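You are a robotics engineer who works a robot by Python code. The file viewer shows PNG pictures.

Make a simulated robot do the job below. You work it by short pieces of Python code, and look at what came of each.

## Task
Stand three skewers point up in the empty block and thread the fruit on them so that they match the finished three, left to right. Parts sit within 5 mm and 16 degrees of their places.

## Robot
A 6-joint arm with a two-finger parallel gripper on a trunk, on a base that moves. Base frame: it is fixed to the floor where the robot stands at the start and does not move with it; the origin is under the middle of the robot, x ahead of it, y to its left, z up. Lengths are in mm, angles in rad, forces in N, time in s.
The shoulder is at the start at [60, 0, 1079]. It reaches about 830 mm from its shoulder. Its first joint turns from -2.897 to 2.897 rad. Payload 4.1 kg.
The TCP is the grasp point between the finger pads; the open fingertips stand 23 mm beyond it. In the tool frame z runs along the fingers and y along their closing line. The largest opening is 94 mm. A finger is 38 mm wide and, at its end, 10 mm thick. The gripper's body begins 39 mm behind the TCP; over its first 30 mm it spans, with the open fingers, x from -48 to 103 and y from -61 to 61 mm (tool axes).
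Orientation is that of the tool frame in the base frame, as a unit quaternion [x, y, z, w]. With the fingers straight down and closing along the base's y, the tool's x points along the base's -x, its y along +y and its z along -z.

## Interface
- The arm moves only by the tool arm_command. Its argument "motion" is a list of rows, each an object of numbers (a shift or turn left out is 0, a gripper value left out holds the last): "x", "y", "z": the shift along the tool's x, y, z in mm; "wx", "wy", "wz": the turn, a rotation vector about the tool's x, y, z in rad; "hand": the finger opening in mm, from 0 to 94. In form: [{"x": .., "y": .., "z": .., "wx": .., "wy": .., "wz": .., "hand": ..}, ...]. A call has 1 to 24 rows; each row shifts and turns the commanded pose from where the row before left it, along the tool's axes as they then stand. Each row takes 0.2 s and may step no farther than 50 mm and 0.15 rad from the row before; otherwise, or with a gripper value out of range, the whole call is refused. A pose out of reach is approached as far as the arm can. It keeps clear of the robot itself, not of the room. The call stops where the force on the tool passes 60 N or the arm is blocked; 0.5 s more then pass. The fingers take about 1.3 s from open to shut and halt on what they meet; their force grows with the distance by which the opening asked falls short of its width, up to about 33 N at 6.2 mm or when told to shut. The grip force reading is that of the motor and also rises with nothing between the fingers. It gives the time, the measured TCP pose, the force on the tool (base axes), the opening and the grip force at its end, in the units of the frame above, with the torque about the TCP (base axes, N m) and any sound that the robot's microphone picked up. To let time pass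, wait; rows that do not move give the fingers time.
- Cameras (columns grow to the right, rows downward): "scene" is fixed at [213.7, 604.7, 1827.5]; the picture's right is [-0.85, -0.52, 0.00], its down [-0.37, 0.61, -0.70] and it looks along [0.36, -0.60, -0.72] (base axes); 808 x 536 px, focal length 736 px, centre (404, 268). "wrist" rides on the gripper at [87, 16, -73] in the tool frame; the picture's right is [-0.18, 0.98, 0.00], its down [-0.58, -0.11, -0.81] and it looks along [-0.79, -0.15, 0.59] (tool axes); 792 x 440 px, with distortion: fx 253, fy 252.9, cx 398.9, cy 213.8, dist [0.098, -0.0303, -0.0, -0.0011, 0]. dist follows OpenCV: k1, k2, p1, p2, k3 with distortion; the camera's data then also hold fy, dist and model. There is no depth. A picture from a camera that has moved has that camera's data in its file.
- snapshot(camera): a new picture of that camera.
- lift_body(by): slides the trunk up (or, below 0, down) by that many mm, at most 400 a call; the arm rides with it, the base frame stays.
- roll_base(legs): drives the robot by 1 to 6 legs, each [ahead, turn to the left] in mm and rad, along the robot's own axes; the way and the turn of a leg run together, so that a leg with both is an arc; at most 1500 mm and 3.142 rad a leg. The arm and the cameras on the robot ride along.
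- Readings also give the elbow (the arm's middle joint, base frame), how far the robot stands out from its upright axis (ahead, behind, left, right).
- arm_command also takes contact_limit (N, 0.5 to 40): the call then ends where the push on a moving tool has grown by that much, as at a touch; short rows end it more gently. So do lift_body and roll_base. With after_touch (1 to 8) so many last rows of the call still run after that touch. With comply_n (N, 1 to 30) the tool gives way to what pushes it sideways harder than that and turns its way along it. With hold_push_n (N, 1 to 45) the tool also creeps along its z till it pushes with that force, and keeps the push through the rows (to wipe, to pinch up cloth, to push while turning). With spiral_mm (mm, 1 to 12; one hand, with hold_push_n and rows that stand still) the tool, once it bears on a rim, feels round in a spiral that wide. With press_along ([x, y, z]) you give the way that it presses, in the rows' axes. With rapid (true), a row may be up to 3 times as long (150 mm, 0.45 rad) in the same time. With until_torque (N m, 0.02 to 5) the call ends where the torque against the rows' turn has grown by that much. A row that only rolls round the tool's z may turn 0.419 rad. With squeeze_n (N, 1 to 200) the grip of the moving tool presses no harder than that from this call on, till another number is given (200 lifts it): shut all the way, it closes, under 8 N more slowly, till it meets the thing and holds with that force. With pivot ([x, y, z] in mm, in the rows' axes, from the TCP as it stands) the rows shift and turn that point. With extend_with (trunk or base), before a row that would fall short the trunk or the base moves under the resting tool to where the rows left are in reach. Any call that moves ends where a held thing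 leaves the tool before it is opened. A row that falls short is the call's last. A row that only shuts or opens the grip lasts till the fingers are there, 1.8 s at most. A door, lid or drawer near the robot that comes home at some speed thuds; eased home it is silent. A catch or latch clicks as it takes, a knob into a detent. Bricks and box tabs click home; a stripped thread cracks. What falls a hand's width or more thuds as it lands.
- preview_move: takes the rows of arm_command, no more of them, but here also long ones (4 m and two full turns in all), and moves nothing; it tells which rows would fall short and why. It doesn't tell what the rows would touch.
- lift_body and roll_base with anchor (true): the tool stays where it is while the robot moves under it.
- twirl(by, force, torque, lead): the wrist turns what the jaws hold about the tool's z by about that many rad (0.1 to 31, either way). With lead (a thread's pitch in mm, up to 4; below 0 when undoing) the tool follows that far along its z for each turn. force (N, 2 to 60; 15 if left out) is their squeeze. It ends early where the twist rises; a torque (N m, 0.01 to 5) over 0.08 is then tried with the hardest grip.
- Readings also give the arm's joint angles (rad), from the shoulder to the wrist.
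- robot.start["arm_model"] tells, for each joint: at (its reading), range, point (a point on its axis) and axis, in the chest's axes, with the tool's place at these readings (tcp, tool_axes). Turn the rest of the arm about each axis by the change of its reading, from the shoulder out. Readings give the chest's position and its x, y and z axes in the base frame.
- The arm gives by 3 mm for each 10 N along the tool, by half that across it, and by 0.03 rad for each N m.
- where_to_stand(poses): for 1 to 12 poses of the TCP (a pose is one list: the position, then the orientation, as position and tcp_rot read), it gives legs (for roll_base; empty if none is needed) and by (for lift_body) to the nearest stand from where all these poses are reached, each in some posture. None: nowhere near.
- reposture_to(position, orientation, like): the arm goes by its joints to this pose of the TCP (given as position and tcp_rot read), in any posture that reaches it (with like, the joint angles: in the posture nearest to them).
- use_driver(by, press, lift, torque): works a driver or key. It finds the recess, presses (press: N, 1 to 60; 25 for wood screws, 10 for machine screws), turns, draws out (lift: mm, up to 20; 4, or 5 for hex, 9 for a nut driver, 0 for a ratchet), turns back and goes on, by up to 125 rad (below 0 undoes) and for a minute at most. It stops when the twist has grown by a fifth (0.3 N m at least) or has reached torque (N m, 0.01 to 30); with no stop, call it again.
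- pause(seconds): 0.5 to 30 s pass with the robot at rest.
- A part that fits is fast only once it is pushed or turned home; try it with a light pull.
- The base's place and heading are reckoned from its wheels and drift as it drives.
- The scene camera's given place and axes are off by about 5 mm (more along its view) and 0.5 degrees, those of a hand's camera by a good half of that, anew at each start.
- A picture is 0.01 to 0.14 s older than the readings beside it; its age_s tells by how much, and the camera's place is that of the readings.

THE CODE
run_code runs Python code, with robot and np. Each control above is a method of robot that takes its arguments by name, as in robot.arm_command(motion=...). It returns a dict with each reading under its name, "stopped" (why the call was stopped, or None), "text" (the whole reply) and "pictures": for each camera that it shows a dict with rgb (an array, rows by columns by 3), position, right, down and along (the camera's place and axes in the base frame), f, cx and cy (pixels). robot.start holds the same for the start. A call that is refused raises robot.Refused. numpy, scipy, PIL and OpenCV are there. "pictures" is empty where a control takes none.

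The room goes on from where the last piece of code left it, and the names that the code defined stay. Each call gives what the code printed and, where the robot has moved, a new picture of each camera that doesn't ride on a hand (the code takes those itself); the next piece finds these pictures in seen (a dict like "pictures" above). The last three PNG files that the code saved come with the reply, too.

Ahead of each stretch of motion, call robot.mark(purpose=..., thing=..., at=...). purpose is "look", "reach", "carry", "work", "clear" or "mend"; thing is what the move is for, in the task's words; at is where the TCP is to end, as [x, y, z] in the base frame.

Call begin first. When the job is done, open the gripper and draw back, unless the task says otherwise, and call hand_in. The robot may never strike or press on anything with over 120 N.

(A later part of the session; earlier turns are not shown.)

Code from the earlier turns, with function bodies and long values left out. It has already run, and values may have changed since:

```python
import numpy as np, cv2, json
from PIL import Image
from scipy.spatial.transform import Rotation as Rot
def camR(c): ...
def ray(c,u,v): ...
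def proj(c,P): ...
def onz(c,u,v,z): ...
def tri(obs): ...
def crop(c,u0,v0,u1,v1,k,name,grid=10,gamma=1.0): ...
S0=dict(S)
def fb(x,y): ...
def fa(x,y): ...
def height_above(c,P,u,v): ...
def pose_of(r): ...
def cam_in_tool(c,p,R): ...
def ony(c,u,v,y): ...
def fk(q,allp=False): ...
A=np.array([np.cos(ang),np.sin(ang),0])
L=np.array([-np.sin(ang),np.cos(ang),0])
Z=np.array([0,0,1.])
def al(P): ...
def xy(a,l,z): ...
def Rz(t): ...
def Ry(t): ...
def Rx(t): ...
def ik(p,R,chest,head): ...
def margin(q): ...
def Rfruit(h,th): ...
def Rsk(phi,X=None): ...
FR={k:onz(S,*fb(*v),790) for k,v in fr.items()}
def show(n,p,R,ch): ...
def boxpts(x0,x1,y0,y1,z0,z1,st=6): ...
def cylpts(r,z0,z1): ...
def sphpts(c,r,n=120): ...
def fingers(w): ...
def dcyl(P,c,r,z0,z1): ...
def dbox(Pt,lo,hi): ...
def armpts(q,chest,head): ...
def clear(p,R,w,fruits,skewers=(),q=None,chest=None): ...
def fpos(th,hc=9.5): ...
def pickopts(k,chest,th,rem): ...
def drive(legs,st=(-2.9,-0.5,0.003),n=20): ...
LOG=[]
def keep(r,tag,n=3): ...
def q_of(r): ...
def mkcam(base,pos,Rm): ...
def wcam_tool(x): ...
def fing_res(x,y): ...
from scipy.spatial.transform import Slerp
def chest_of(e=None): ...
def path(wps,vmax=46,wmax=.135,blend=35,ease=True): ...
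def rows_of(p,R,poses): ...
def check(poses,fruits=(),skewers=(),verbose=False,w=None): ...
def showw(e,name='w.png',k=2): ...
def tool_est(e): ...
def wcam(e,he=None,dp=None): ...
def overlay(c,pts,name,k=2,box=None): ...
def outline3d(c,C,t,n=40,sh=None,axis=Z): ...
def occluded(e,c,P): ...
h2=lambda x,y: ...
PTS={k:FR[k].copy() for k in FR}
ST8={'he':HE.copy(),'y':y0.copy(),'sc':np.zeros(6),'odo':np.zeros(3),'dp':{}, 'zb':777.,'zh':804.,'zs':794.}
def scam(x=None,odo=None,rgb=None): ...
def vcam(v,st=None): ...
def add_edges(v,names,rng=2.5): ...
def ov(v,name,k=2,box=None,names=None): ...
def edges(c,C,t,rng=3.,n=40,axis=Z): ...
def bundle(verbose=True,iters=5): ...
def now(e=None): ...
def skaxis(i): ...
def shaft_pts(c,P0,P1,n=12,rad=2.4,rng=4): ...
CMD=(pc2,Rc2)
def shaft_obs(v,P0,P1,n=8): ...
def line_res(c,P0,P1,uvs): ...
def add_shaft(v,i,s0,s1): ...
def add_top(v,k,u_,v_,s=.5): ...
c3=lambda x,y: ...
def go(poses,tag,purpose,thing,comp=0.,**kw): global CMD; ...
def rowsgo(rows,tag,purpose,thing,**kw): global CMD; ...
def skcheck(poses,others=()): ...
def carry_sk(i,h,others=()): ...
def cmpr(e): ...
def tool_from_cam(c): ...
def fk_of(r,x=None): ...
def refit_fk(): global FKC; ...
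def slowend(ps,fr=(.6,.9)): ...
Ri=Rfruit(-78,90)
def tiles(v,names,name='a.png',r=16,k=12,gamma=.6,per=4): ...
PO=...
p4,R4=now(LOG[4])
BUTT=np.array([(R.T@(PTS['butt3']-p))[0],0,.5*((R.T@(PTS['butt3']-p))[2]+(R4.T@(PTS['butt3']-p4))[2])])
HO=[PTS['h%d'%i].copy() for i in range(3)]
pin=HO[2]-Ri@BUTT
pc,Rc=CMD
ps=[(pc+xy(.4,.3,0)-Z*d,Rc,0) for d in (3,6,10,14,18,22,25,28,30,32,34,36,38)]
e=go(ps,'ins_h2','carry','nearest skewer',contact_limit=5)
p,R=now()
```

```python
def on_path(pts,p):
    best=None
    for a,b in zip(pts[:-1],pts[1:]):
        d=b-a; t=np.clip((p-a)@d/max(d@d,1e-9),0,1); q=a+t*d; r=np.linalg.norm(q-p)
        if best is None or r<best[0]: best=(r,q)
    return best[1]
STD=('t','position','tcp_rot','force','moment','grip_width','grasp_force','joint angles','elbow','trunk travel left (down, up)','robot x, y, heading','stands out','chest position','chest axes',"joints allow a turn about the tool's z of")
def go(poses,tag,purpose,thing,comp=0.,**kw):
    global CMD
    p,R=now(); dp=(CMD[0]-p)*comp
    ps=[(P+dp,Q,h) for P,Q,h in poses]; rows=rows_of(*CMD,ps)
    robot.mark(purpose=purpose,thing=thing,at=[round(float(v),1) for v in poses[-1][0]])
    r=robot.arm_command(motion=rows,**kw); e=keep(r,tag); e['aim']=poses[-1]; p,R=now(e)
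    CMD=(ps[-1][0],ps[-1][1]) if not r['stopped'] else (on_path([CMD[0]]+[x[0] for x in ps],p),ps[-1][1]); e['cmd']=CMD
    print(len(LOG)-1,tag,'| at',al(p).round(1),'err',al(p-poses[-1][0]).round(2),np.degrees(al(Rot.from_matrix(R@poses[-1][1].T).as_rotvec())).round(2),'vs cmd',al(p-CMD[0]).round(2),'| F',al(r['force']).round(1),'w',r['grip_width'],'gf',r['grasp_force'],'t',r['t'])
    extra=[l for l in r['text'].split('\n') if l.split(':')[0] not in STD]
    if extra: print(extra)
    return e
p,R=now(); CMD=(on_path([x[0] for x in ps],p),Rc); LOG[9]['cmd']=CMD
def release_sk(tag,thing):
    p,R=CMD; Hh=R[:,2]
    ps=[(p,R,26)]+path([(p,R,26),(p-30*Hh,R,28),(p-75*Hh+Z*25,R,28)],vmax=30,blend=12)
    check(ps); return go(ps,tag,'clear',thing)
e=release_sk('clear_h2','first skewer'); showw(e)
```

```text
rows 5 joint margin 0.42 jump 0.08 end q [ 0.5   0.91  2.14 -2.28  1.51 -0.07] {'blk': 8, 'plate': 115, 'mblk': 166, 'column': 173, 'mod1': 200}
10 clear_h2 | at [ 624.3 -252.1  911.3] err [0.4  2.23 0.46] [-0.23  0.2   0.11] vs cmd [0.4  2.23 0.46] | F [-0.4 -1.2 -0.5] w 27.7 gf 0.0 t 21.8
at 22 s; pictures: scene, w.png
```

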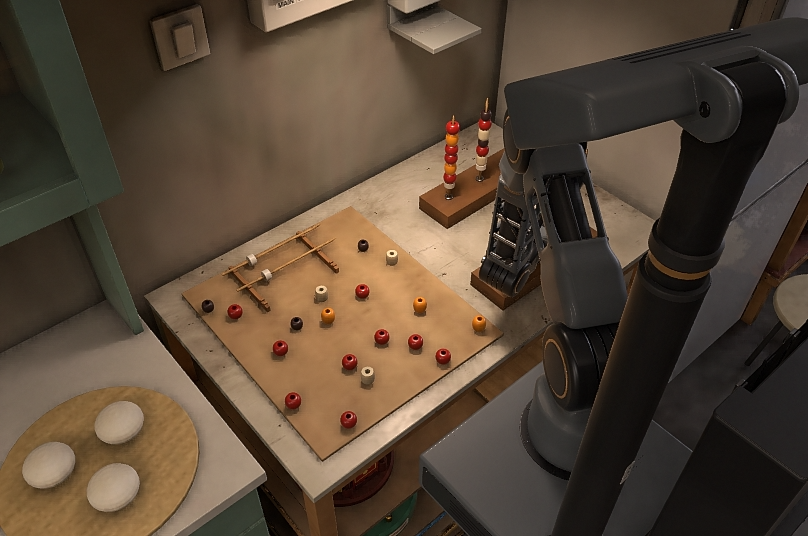

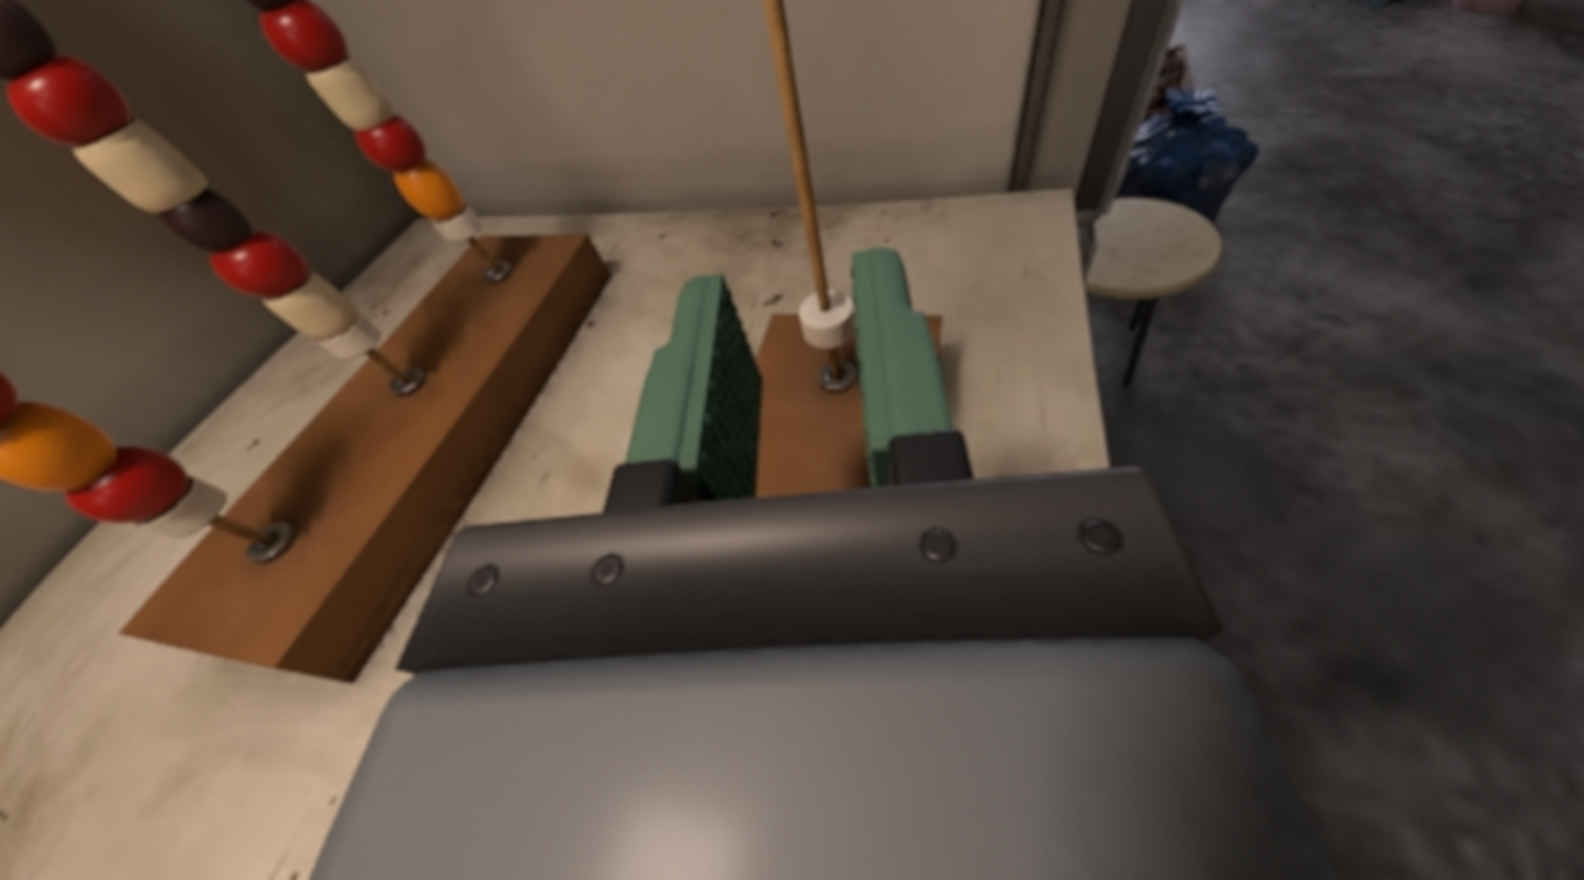

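```python
tiles(10,['h2','c3','c4','hm0','hm1','cm3','cm1','cm2'],per=4,k=11)
c=vcam(10); print('collar top',height_above(c,PTS['h2'],*h2(824,308))[2]-PTS['h2'][2],'model',height_above(c,PTS['hm1'],*h2(350,335))[2]-PTS['hm1'][2])
def reach_sk(i,phi,s=112,others=()):
    b,X=skaxis(i); Rg=Rsk(phi,X); G=b+s*X; pg=G-14*Rg[:,2]; p,R=CMD
    pre=pg-42*Rg[:,2]; via=pg-95*Rg[:,2]-55*L-30*A
    Rm=Slerp([0,1],Rot.from_matrix([R,Rg]))(.85).as_matrix()
    ps=slowend(path([(p,R,28),(via,Rm,28),(pre,Rg,28)],blend=30),(.7,)); check(ps,list(FR),others)
    return ps
ps=reach_sk(2,19,others=(2,))
b,X=skaxis(2); Rg=Rsk(19,X); check([(b+112*X-14*Rg[:,2],Rg,22)],list(FR))
e=go(ps,'pre2','reach','second skewer'); showw(e)
```

```text
collar top 41.22942920950368 model 33.981378791390284
rows 14 joint margin 0.41 jump 0.24 end q [-0.13  1.07  1.13 -0.08  0.61 -1.37] {'o1': 45, 'bar2': 47, 'blk': 49, 'b2': 56, 'sk2': 64}
rows 1 joint margin 0.85 jump 2.20 end q [-0.12  1.21  1.   -0.08  0.61 -1.38] {'b2': 43, 'bar2': 44, 'bar1': 53, 'd3': 74, 'd2': 78}
11 pre2 | at [931.  155.7 856.8] err [ 2.09  0.38 -0.31] [-0.06 -0.02  0.01] vs cmd [ 2.09  0.38 -0.31] | F [-0.3 -0.5  0.3] w 27.7 gf 0.1 t 25.1
at 25 s; pictures: scene, a.png, w.png
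```

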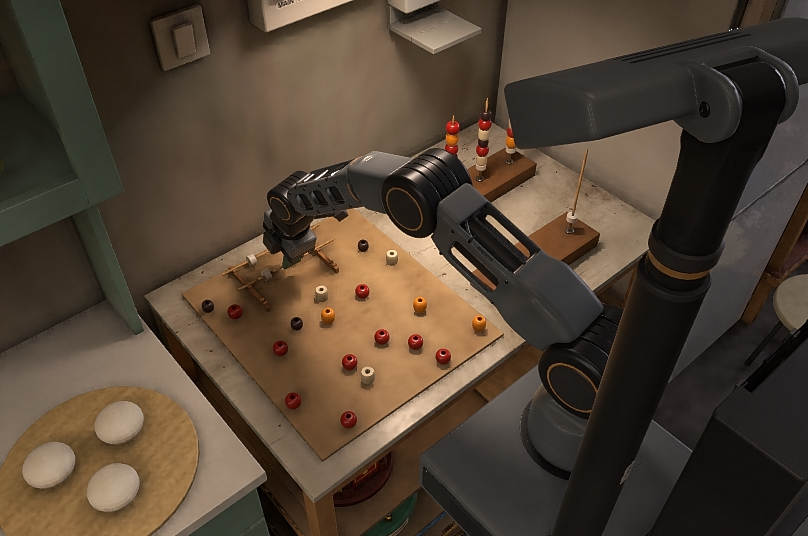

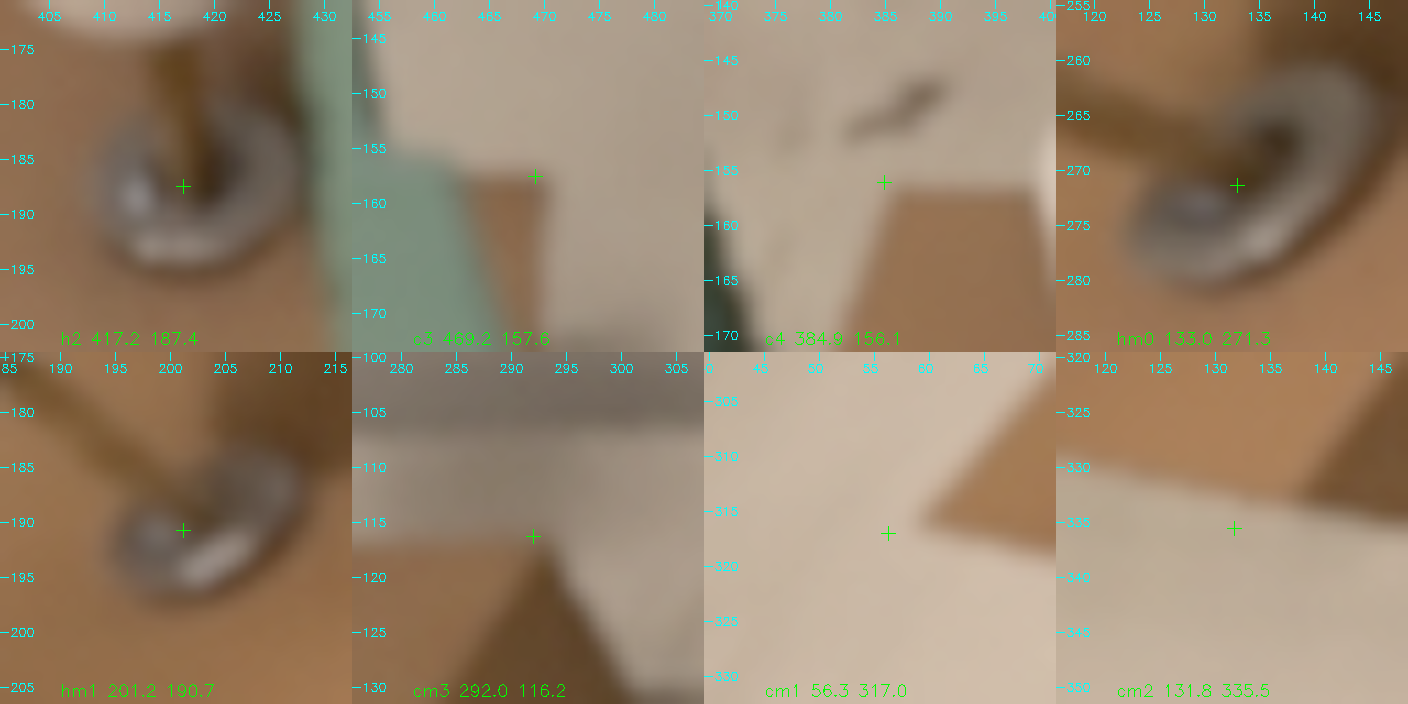

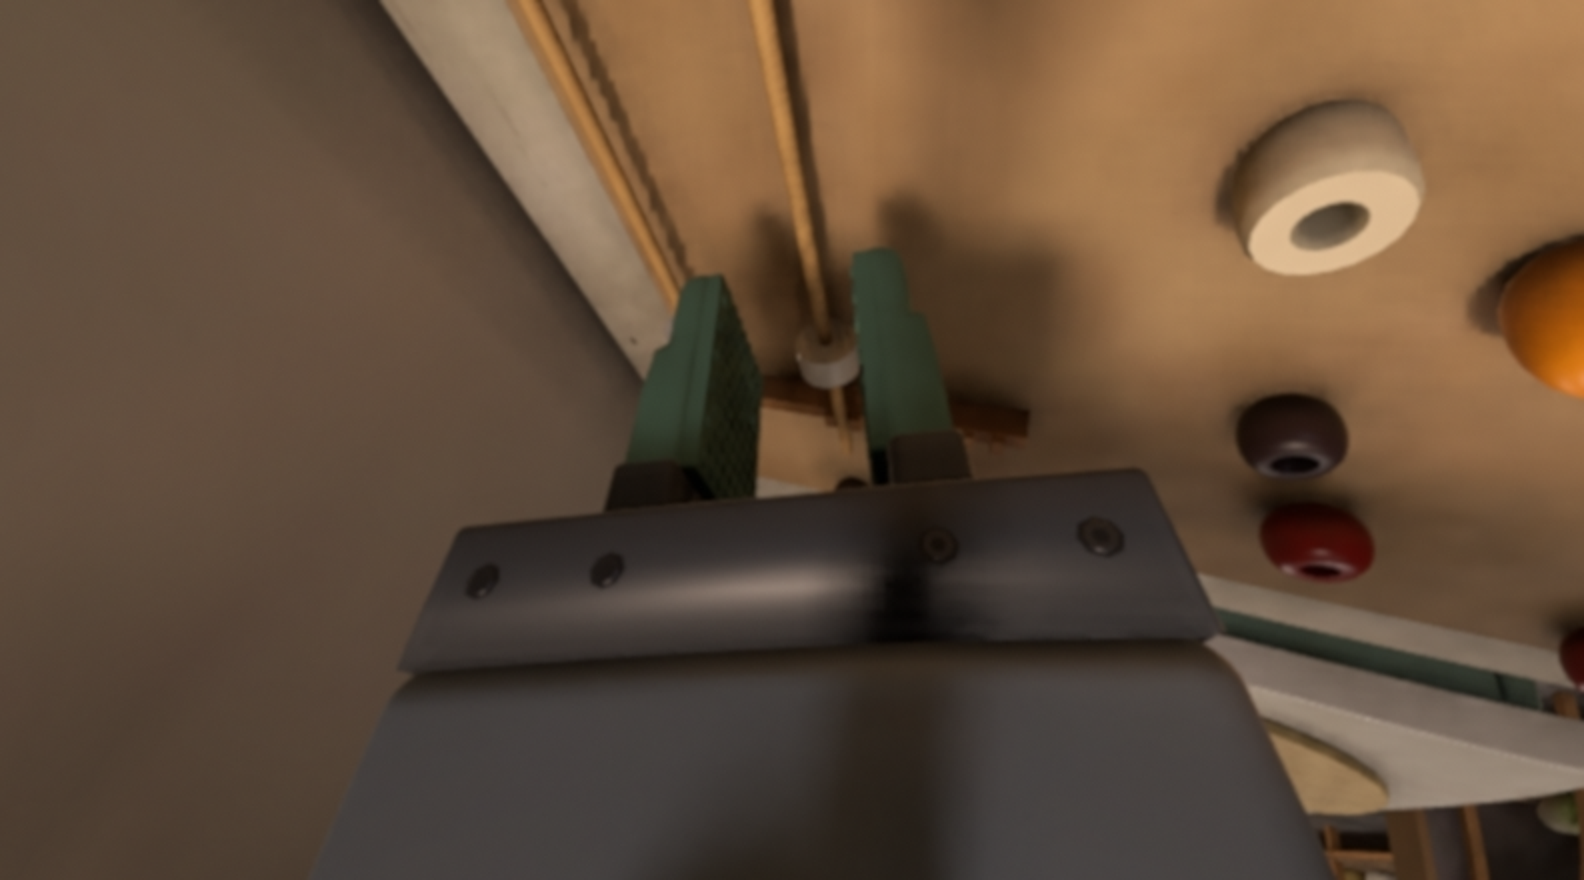

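```python
PO=[o for o in PO if not (o[0]==1 and o[1]=='cm2')]
PO+=[(10,'h2',418.3,187.0,.6),(10,'c3',470.4,157.7,.5),(10,'c4',385.9,156.7,.5),(10,'hm0',134.6,270.6,1.),(10,'hm1',203.2,190.3,.7),(10,'cm3',293.3,116.5,.6),(10,'cm1',58.6,316.3,.8),(10,'cm2',137.3,333.2,.8)]
refit_fk()
ST8['dp'][10]=np.zeros(6); ST8['dp'][11]=np.zeros(6)
add_shaft(11,2,85,160); add_shaft(11,1,115,160); add_top(11,'b2',*h2(1330,226)); PO+=[(11,'col2',*h2(828,355),1.2)]
add_edges(11,['d2','r2','o3'],3.5); bundle(False); add_edges(11,['d2','r2','o3'],2.5); bundle()
sc=scam(rgb=LOG[11]['scene']['rgb'])
Image.fromarray(np.hstack([crop(sc,555,140,605,240,10,None,10,.7),crop(S0,460,90,510,190,10,None,10,.7)])).save('a.png')
p,R=now(); print('tool-cmd',al(p-CMD[0]))
for k in ('butt2','col2','tip2'): print(k,R.T@(PTS[k]-p))
```

```text
fk corr [-0.1  1.3 -1.7  0.   0.4 -0.5] [ 0.9  0.9 -0.6  0.4 -0.1  0.3] rms 0.4 0.064
shaft 2 view 11 1 radius 3.1 res [-0.1]
shaft 1 view 11 8 radius 3.0 res [-1.6 -1.7 -1.6 -1.6 -1.6 -1.5 -1.5 -1.4]
it 1 he [ 85.43  15.72 -73.22] [ 0.15 -0.26  0.1 ] sd [0.24 0.16 0.5 ] [0.05 0.06 0.06] 
sc [-0.75  4.09  4.16] [-0.61 -0.03  0.02] odo [3.68 2.71] -0.01 zb 785.6 zh 816.7 zs 804.3 [0.62 0.6  0.66] pad [ 18.09  20.95 -29.17]
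{'r': [13.3, 13.4, 13.0], 'o': [12.7, 17.4, 16.4], 'd': [11.3, 12.4, 11.4], 'b': [11.6, 13.0, 13.0]}
{4: [-0.02, 0.09, -0.14, 0.01, 0.01, -0.0], 5: [0.05, -0.42, -0.23, -0.03, -0.04, 0.01], 6: [-0.01, -0.34, 0.3, -0.03, -0.01, -0.02], 7: [0.03, 0.46, -0.43, 0.02, 0.01, 0.02], 10: [0.7, 0.2, 0.32, -0.01, -0.03, 0.04], 11: [-0.26, 0.11, -0.54, 0.03, 0.03, -0.06]}
bad [] edge rms 0.5
tool-cmd [ 1.75  0.37 -0.93]
butt2 [-111.33    1.28   54.4 ]
col2 [-44.93   1.32  54.34]
tip2 [122.42   1.32  54.61]
at 25 s; pictures: a.png
```

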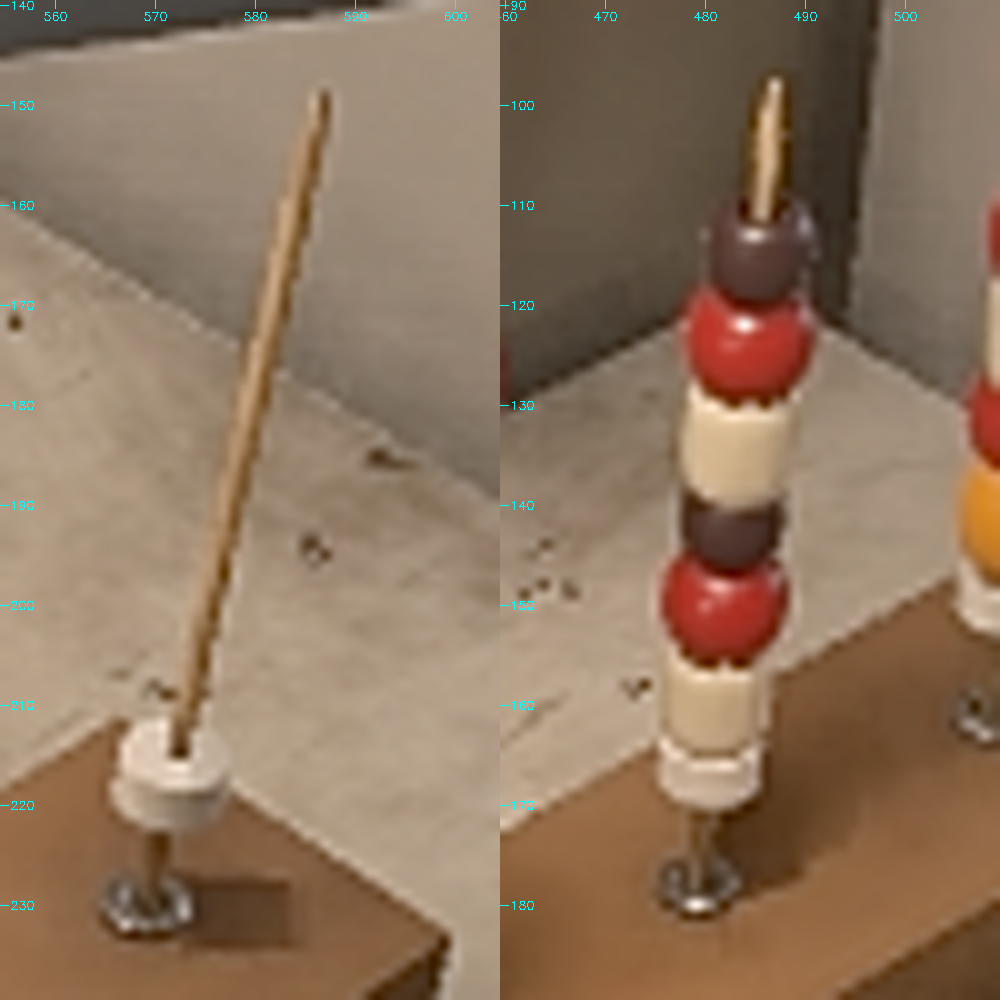

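```python
def rim_front(c,Hc,u,v,r=11):
    d=c['position']-Hc; d[2]=0; d/=np.linalg.norm(d); return height_above(c,Hc+d*r,u,v)[2]-Hc[2]
print('collar underside over hole: mine',rim_front(sc,PTS['h2'],571,222.7),'model',rim_front(sc,PTS['hm1'],480.3,170.2),'tip',al(height_above(sc,PTS['h2'],587,148.5)-PTS['h2']),al(height_above(sc,PTS['hm1'],487,97.3)-PTS['hm1']))
def down_sk(i,phi,tag,thing,s=112,w=21):
    b,X=skaxis(i); Rg=Rsk(phi,X); pg=b+s*X-14*Rg[:,2]; p,R=now()
    ps=slowend(path([(p,R,28),(pg,Rg,w)],vmax=20),(.7,)); check(ps,list(FR)); print('lowest',(fingers(w)@Rg.T+pg)[:,2].min()-ST8['zb'])
    return go(ps,tag,'reach',thing,comp=.6)
e=down_sk(2,19,'at2','second skewer'); showw(e)
p,R=now()
for k in ('butt2','col2','tip2'): print(k,R.T@(PTS[k]-p))
```

```text
collar underside over hole: mine 30.579262849190286 model 30.20509198419768 tip [  0.65   0.42 204.79] [  0.29   0.26 205.64]
rows 5 joint margin 0.85 jump 0.04 end q [-0.12  1.21  1.   -0.08  0.61 -1.38] {'b2': 43, 'bar2': 44, 'bar1': 53, 'd3': 74, 'd2': 78}
lowest 3.460990477529208
12 at2 | at [943.4 154.2 816.7] err [ 0.84 -0.68 -0.83] [-0.17  0.23 -0.04] vs cmd [ 1.9  -0.46 -1.39] | F [-0.8 -0.2 -0.2] w 20.8 gf 0.0 t 26.5
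butt2 [-112.71    0.44   12.59]
col2 [-46.31   0.49  12.7 ]
tip2 [121.04   0.54  13.37]
at 27 s; pictures: scene, w.png
```

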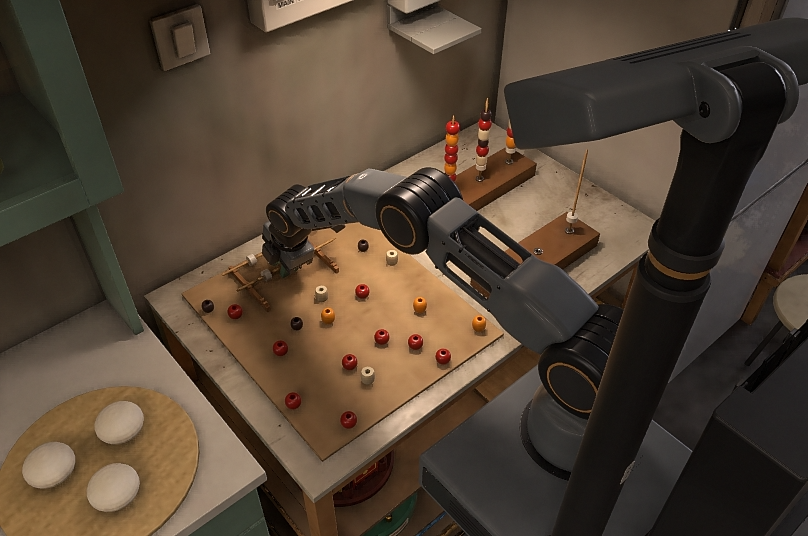

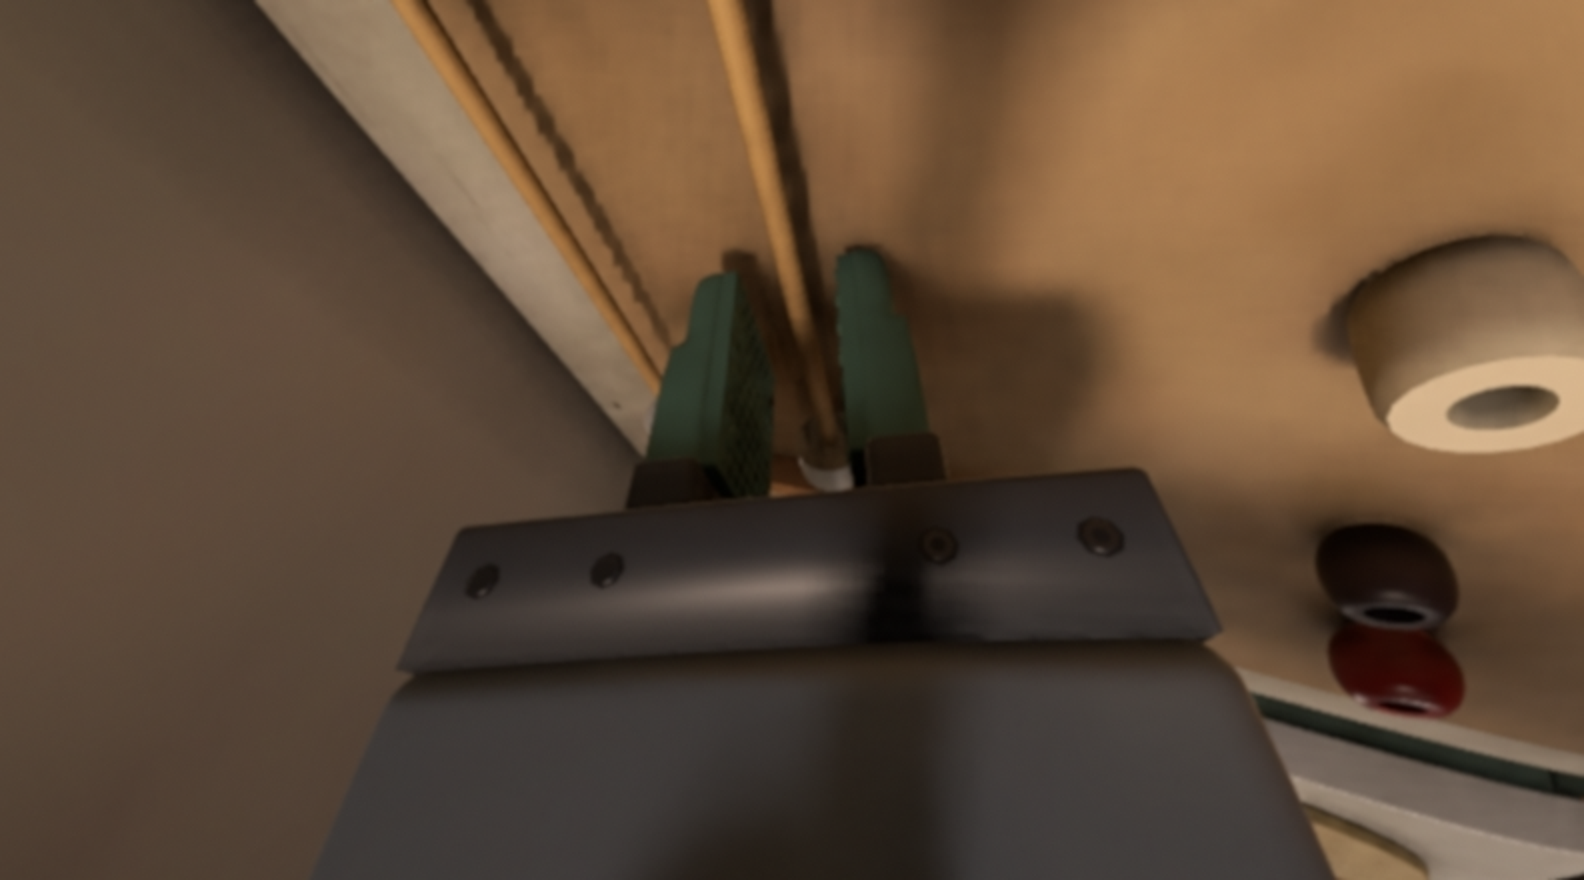

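```python
def shaft_in_tool(v,zg=13.5):
    "y offset of the shaft between the fingers, from the bright ridge and chroma edges"
    c=wcam_tool(ST8['he']); c['rgb']=LOG[v]['wrist']['rgb']; out=[]
    for (t,uv,nr,ss,pr,hw) in shaft_pts(c,np.array([25,0,zg]),np.array([62,0,zg]),5,2.6,9):
        out.append((round(25+37*t),pr[::5,0].round().astype(int).tolist(),hw))
    return out
ST8['dp'][12]=np.zeros(6)
add_shaft(12,1,95,160); add_top(12,'b2',*h2(1503,407),1.); add_edges(12,['d2','r2'],3.5); bundle(False); add_edges(12,['d2','r2'],2.5); bundle()
p,R=now()
for k in ('butt2','col2','tip2'): print(k,R.T@(PTS[k]-p))
b,X=skaxis(2); overlay(vcam(12),{'_':np.array([b+s*X+o*R[:,1] for s in range(80,190,6) for o in(-2.7,2.7)])},'a.png',4,(300,0,480,250))
b,X=skaxis(3); p5,R5=now(LOG[5]); overlay(vcam(5),{'_':np.array([p5+R5@[x,o,13.3] for x in range(20,90,6) for o in(-2.7,2.7)])},'b.png',4,(300,0,480,250))
Image.fromarray(np.hstack([np.array(Image.open('a.png')),np.array(Image.open('b.png'))])).save('a.png')
```

```text
shaft 1 view 12 8 radius 2.55 res [1.7 1.8 1.9 1.9 1.9 2.  1.9 1.9]
it 1 he [ 85.4   15.71 -73.16] [ 0.15 -0.25  0.1 ] sd [0.23 0.16 0.5 ] [0.05 0.06 0.06] 
sc [-0.45  4.2   3.77] [-0.63 -0.02  0.02] odo [3.7  2.58] -0.01 zb 785.6 zh 816.6 zs 804.2 [0.6  0.6  0.65] pad [ 18.07  21.   -29.11]
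{'r': [13.4, 13.4, 12.9], 'o': [12.7, 17.4, 16.3], 'd': [11.4, 12.1, 11.3], 'b': [11.6, 12.9, 12.9]}
{5: [-0.06, -0.47, -0.33, -0.02, -0.04, 0.02], 6: [-0.02, -0.34, 0.28, -0.03, -0.01, -0.02], 7: [0.01, 0.47, -0.44, 0.02, 0.01, 0.02], 10: [0.69, 0.21, 0.3, -0.01, -0.03, 0.04], 11: [-0.38, 0.12, -0.69, 0.03, 0.03, -0.05], 12: [0.58, 0.11, 0.65, 0.0, -0.01, -0.02]}
bad [] edge rms 0.52
butt2 [-112.29    1.38   13.08]
col2 [-45.88   1.38  13.2 ]
tip2 [121.46   1.35  13.88]
at 27 s; pictures: b.png, a.png
```

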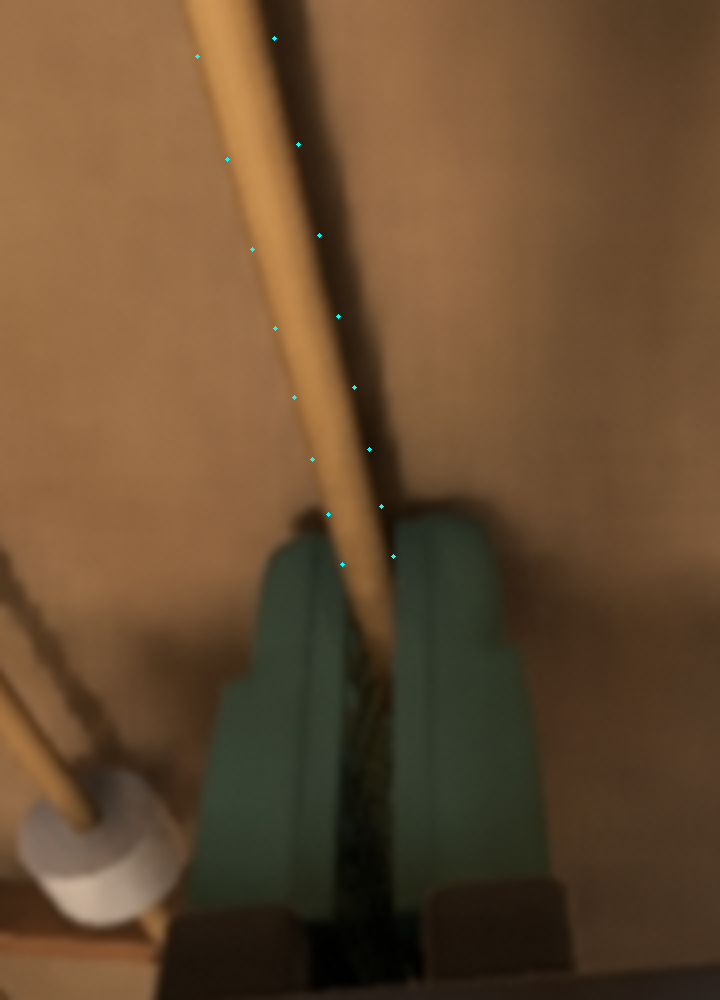

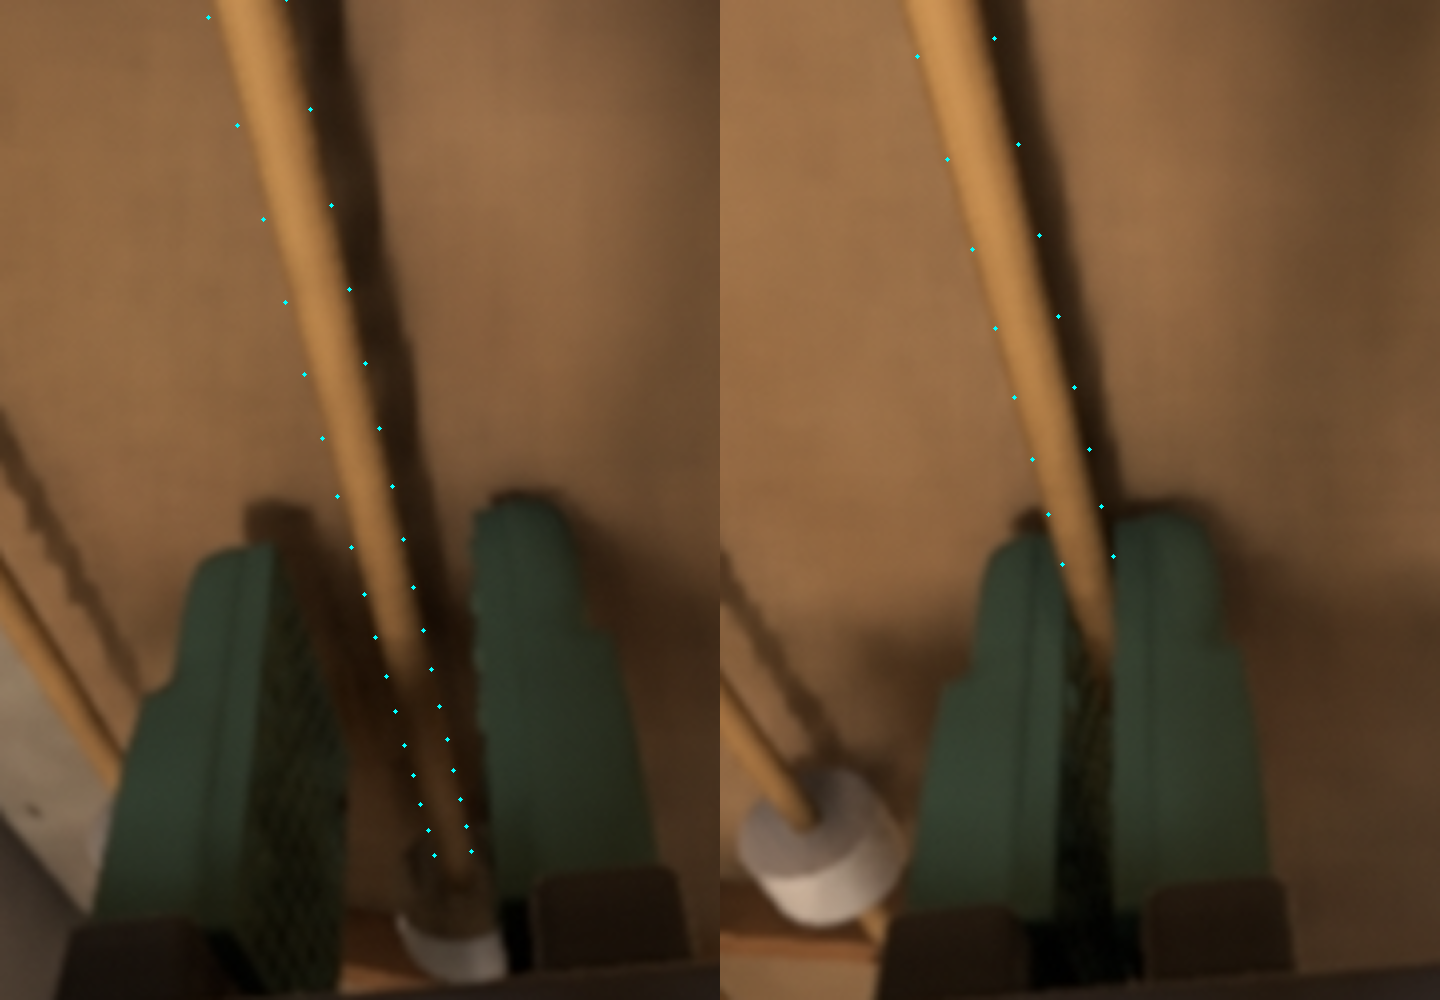

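```python
e=rowsgo([{'y':1.5,'hand':15},{'hand':0}],'grip2','reach','second skewer'); cmpr(e)
ST8['dp'][13]=np.zeros(6)
add_shaft(13,1,95,160); add_edges(13,['d2','r2'],3.5); bundle(False); add_edges(13,['d2','r2'],2.5); bundle()
p,R=now()
for k in ('butt2','col2','tip2'): print(k,R.T@(PTS[k]-p))
overlay(vcam(13),{'_':np.array([p+R@[x,o,13.3] for x in range(20,90,6) for o in(-2.7,2.7)])},'a.png',4,(300,0,480,250))
```

```text
13 grip2 stopped: None | at [942.3 155.3 816.6] vs cmd [ 2.17  0.62 -0.99] | F [ 0.5 -0.5 -0.3] w 3.4 gf 32.9 t 27.2
cam [ 1.6   0.61 -2.14] [-0.11  0.18  0.05]
tcp [ 2.47  0.49 -0.19] [-0.25  0.24 -0.05]
fk [ 2.44  0.76 -0.64] [-0.07  0.09  0.01]
shaft 1 view 13 8 radius 2.53 res [-0.3 -0.2 -0.2 -0.1 -0.1 -0.1 -0.  -0.1]
it 1 he [ 85.39  15.71 -73.15] [ 0.15 -0.25  0.1 ] sd [0.23 0.16 0.5 ] [0.05 0.06 0.06] 
sc [-0.37  4.08  3.77] [-0.62 -0.02  0.02] odo [3.77 2.61] -0.02 zb 785.7 zh 816.6 zs 804.2 [0.6  0.59 0.64] pad [ 18.07  21.01 -29.1 ]
{'r': [13.4, 13.4, 12.9], 'o': [12.7, 17.4, 16.3], 'd': [11.4, 12.1, 11.2], 'b': [11.6, 12.9, 12.9]}
{6: [-0.02, -0.34, 0.28, -0.03, -0.01, -0.02], 7: [0.01, 0.47, -0.44, 0.02, 0.01, 0.02], 10: [0.69, 0.2, 0.3, -0.01, -0.03, 0.04], 11: [-0.4, 0.14, -0.68, 0.03, 0.03, -0.05], 12: [0.56, 0.13, 0.68, 0.0, -0.01, -0.02], 13: [0.01, -0.02, -0.1, -0.01, -0.0, -0.0]}
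bad [] edge rms 0.54
butt2 [-111.44   -0.53   12.84]
col2 [-45.05  -0.48  12.91]
tip2 [122.31  -0.35  13.5 ]
at 27 s; pictures: scene, a.png
```

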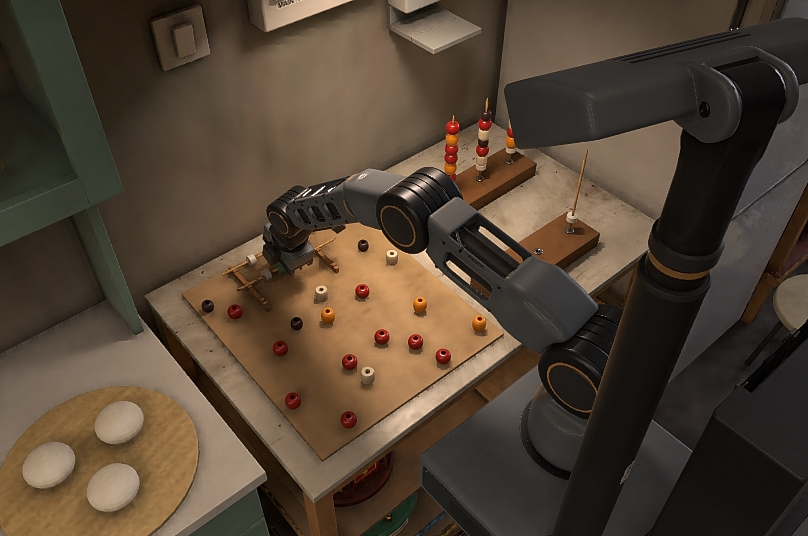

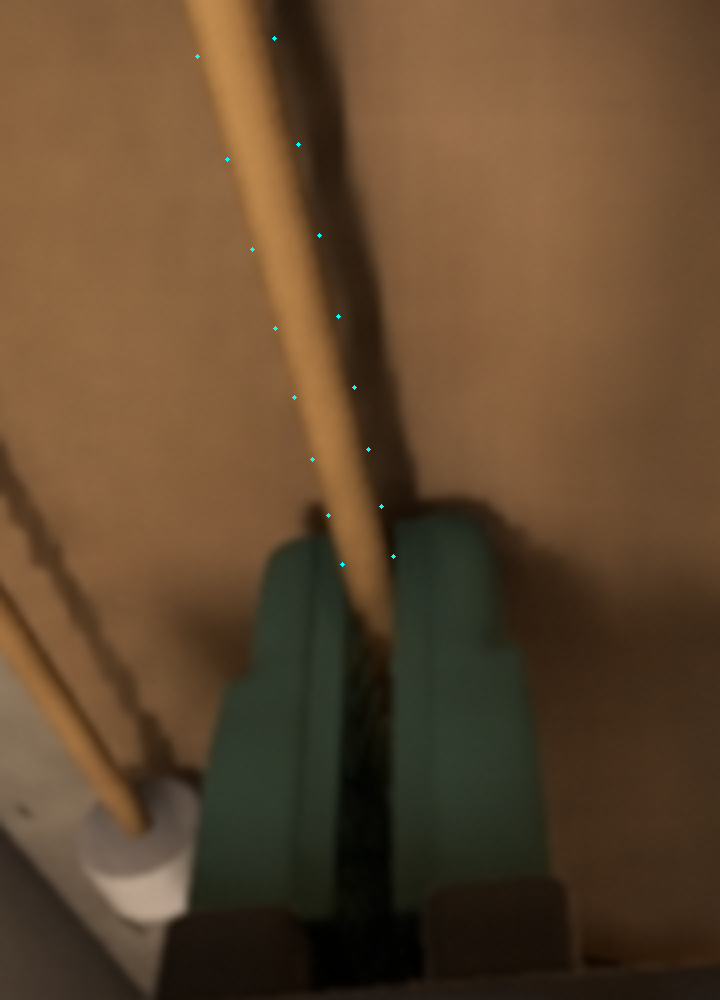

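```python
BUTT=np.array([-111.5,0,13.0]); HO=[PTS['h%d'%i].copy() for i in range(3)]; print(al(np.array(HO)))
def carry_sk(i,h,others=(),off=(0,0,0)):
    p,R=CMD; Ri=Rfruit(h,90); Hh=Ri[:,2]; pin=HO[i]-Ri@BUTT+xy(*off)
    via=pin+Z*42-40*Hh-25*Ri[:,1]
    Rm=Slerp([0,1],Rot.from_matrix([R,Ri]))(.16).as_matrix()
    ps=slowend(path([(p,R,0),(p+Z*42,R,0),(p+Z*110+(via-p)*[.15,.15,0],Rm,0),(via,Ri,0),(pin+Z*20,Ri,0),(pin+Z*8,Ri,0)],blend=22),(.7,))
    check(ps,list(FR),others); skcheck(ps,others)
    return ps
ps=carry_sk(1,-78,(2,),(-.7,-1.7,0))
e=go(ps,'over_h1','carry','second skewer'); p,R=now(); print('butt-hole',al(p+R@BUTT-PTS['h1']))
tiles(14,['c3','c4','h2','hm0','hm1','hm2','cm3','cm1'],per=4,k=11); showw(e)
```

```text
[[ 644.34 -147.15  816.66]
 [ 644.   -242.79  816.69]
 [ 643.4  -338.74  816.68]]
rows 17 joint margin 0.36 jump 0.20 end q [ 0.42  0.83  2.16 -2.19  1.48 -0.12] {'bar2': 45, 'b2': 58, 'o1': 58, 'bar1': 63, 'blk': 66}
skewer clearance {'blk': 9, 'r9': 49, 'b2': 58, 'b3': 64}
14 over_h1 | at [ 640.9 -231.4  935.5] err [ 0.34  0.4  -0.73] [-0.09 -0.07  0.21] vs cmd [ 0.34  0.4  -0.73] | F [-0.5  0.3 -0.4] w 3.1 gf 33.1 t 30.9
butt-hole [-0.19 -1.46  7.29]
at 31 s; pictures: scene, a.png, w.png
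```

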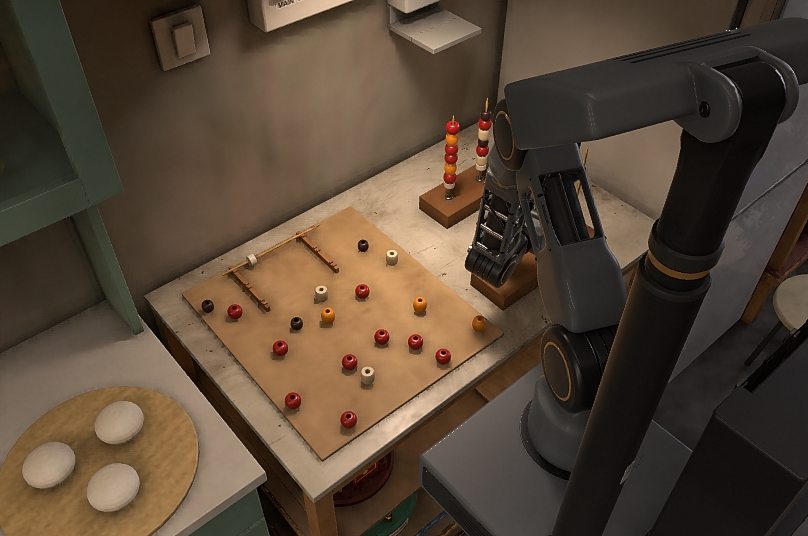

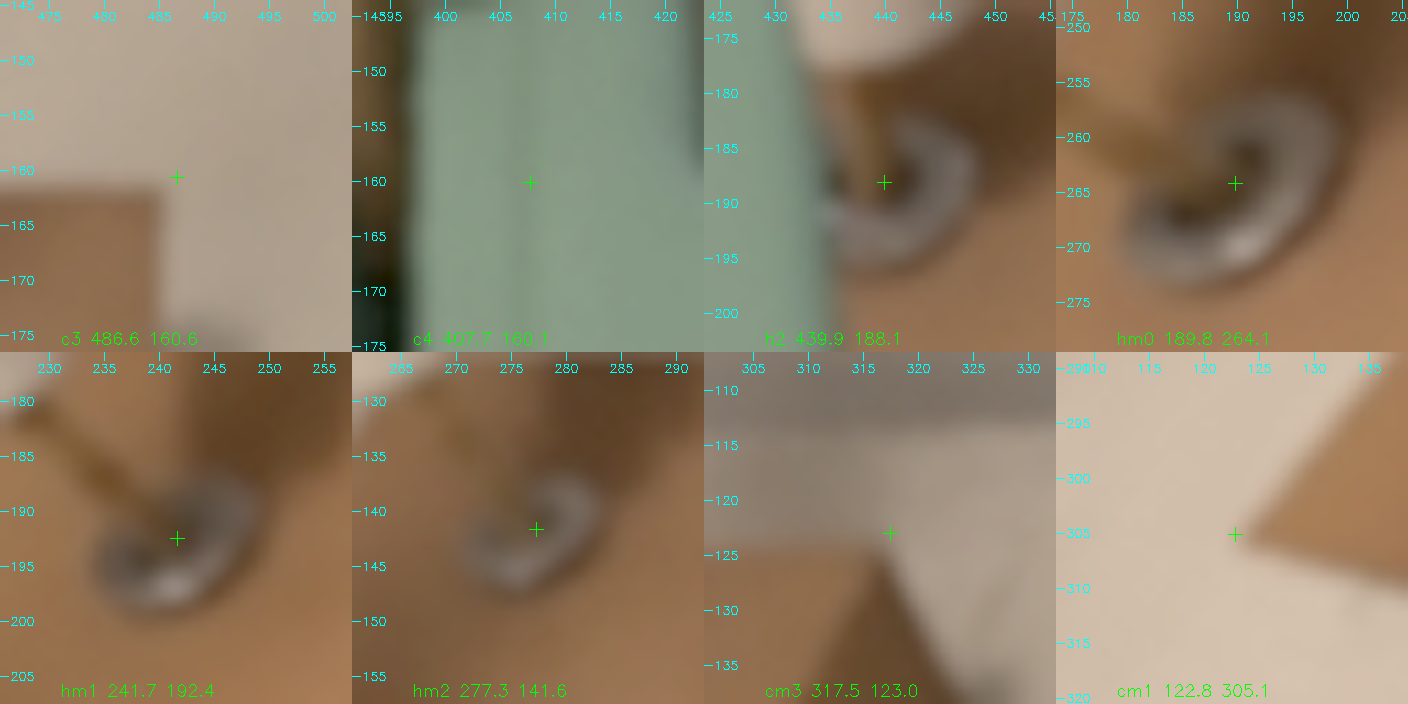

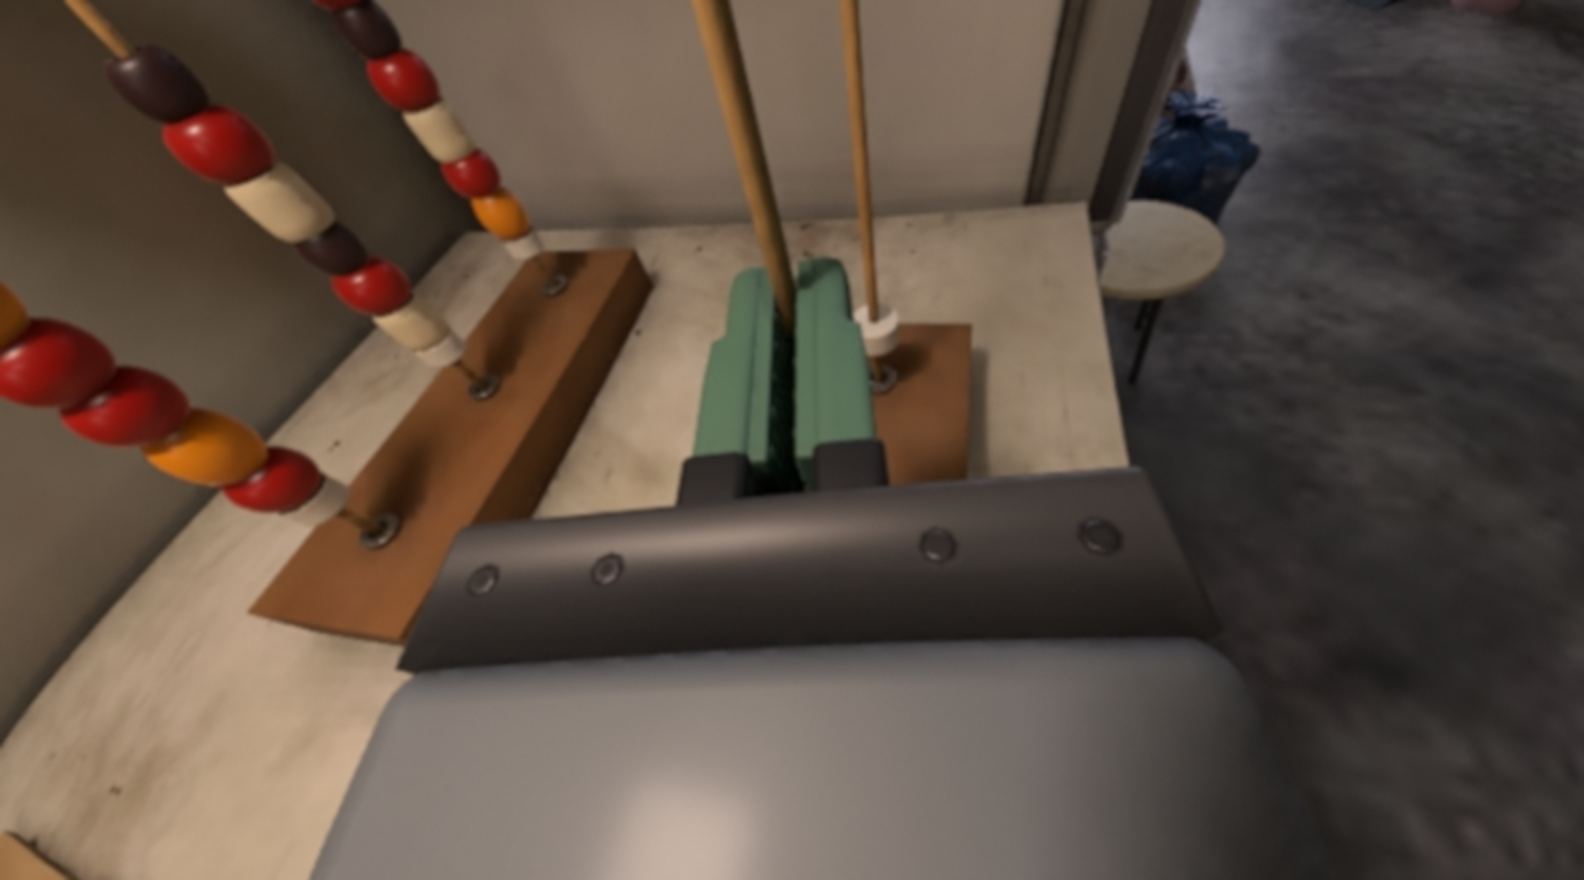

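```python
PO+=[(14,'c3',485.2,161.4,.5),(14,'h2',439.2,188.9,.8),(14,'hm0',189.4,264.8,.8),(14,'hm1',241.5,192.9,.7),(14,'hm2',277.2,142.0,.7),(14,'cm3',317.0,124.2,.6),(14,'cm1',123.0,305.8,.8)]
ST8['dp'][14]=np.zeros(6); bundle(False)
def insert(i,tag,thing):
    p,R=now(); d=p+R@BUTT-PTS['h%d'%i]; print('butt-hole',al(d)); pc,Rc=CMD; c=-d*[1,1,0]
    ps=[(pc+c*f-Z*z,Rc,0) for f,z in [(.8,1.5),(1,3.5)]+[(1,d[2]+k) for k in (-1.5,1,4,8,13,18,23,26,28,30,32,34)]]
    e=go(ps,tag,'carry',thing,contact_limit=5); p,R=now(); print('butt-hole',al(p+R@BUTT-PTS['h%d'%i]),e['r']['moment']); return e
e=insert(1,'ins_h1','second skewer')
```

```text
butt-hole [-0.79 -1.63  7.95]
15 ins_h1 | at [ 640.8 -229.4  898. ] err [-0.54  0.71  3.75] [-0.34  0.26  0.1 ] vs cmd [-0.54  0.71  0.  ] | F [-0.6 -0.2 -0.3] w 3.9 gf 32.7 t 34.3
["stopped in row 14: the force on the tool changed by as much as was asked; the commanded pose now lies on the row's line, as far along as the tool got"]
butt-hole [ -1.07   0.02 -29.9 ] [0.02, 0.05, -0.01]
at 34 s; pictures: scene
```

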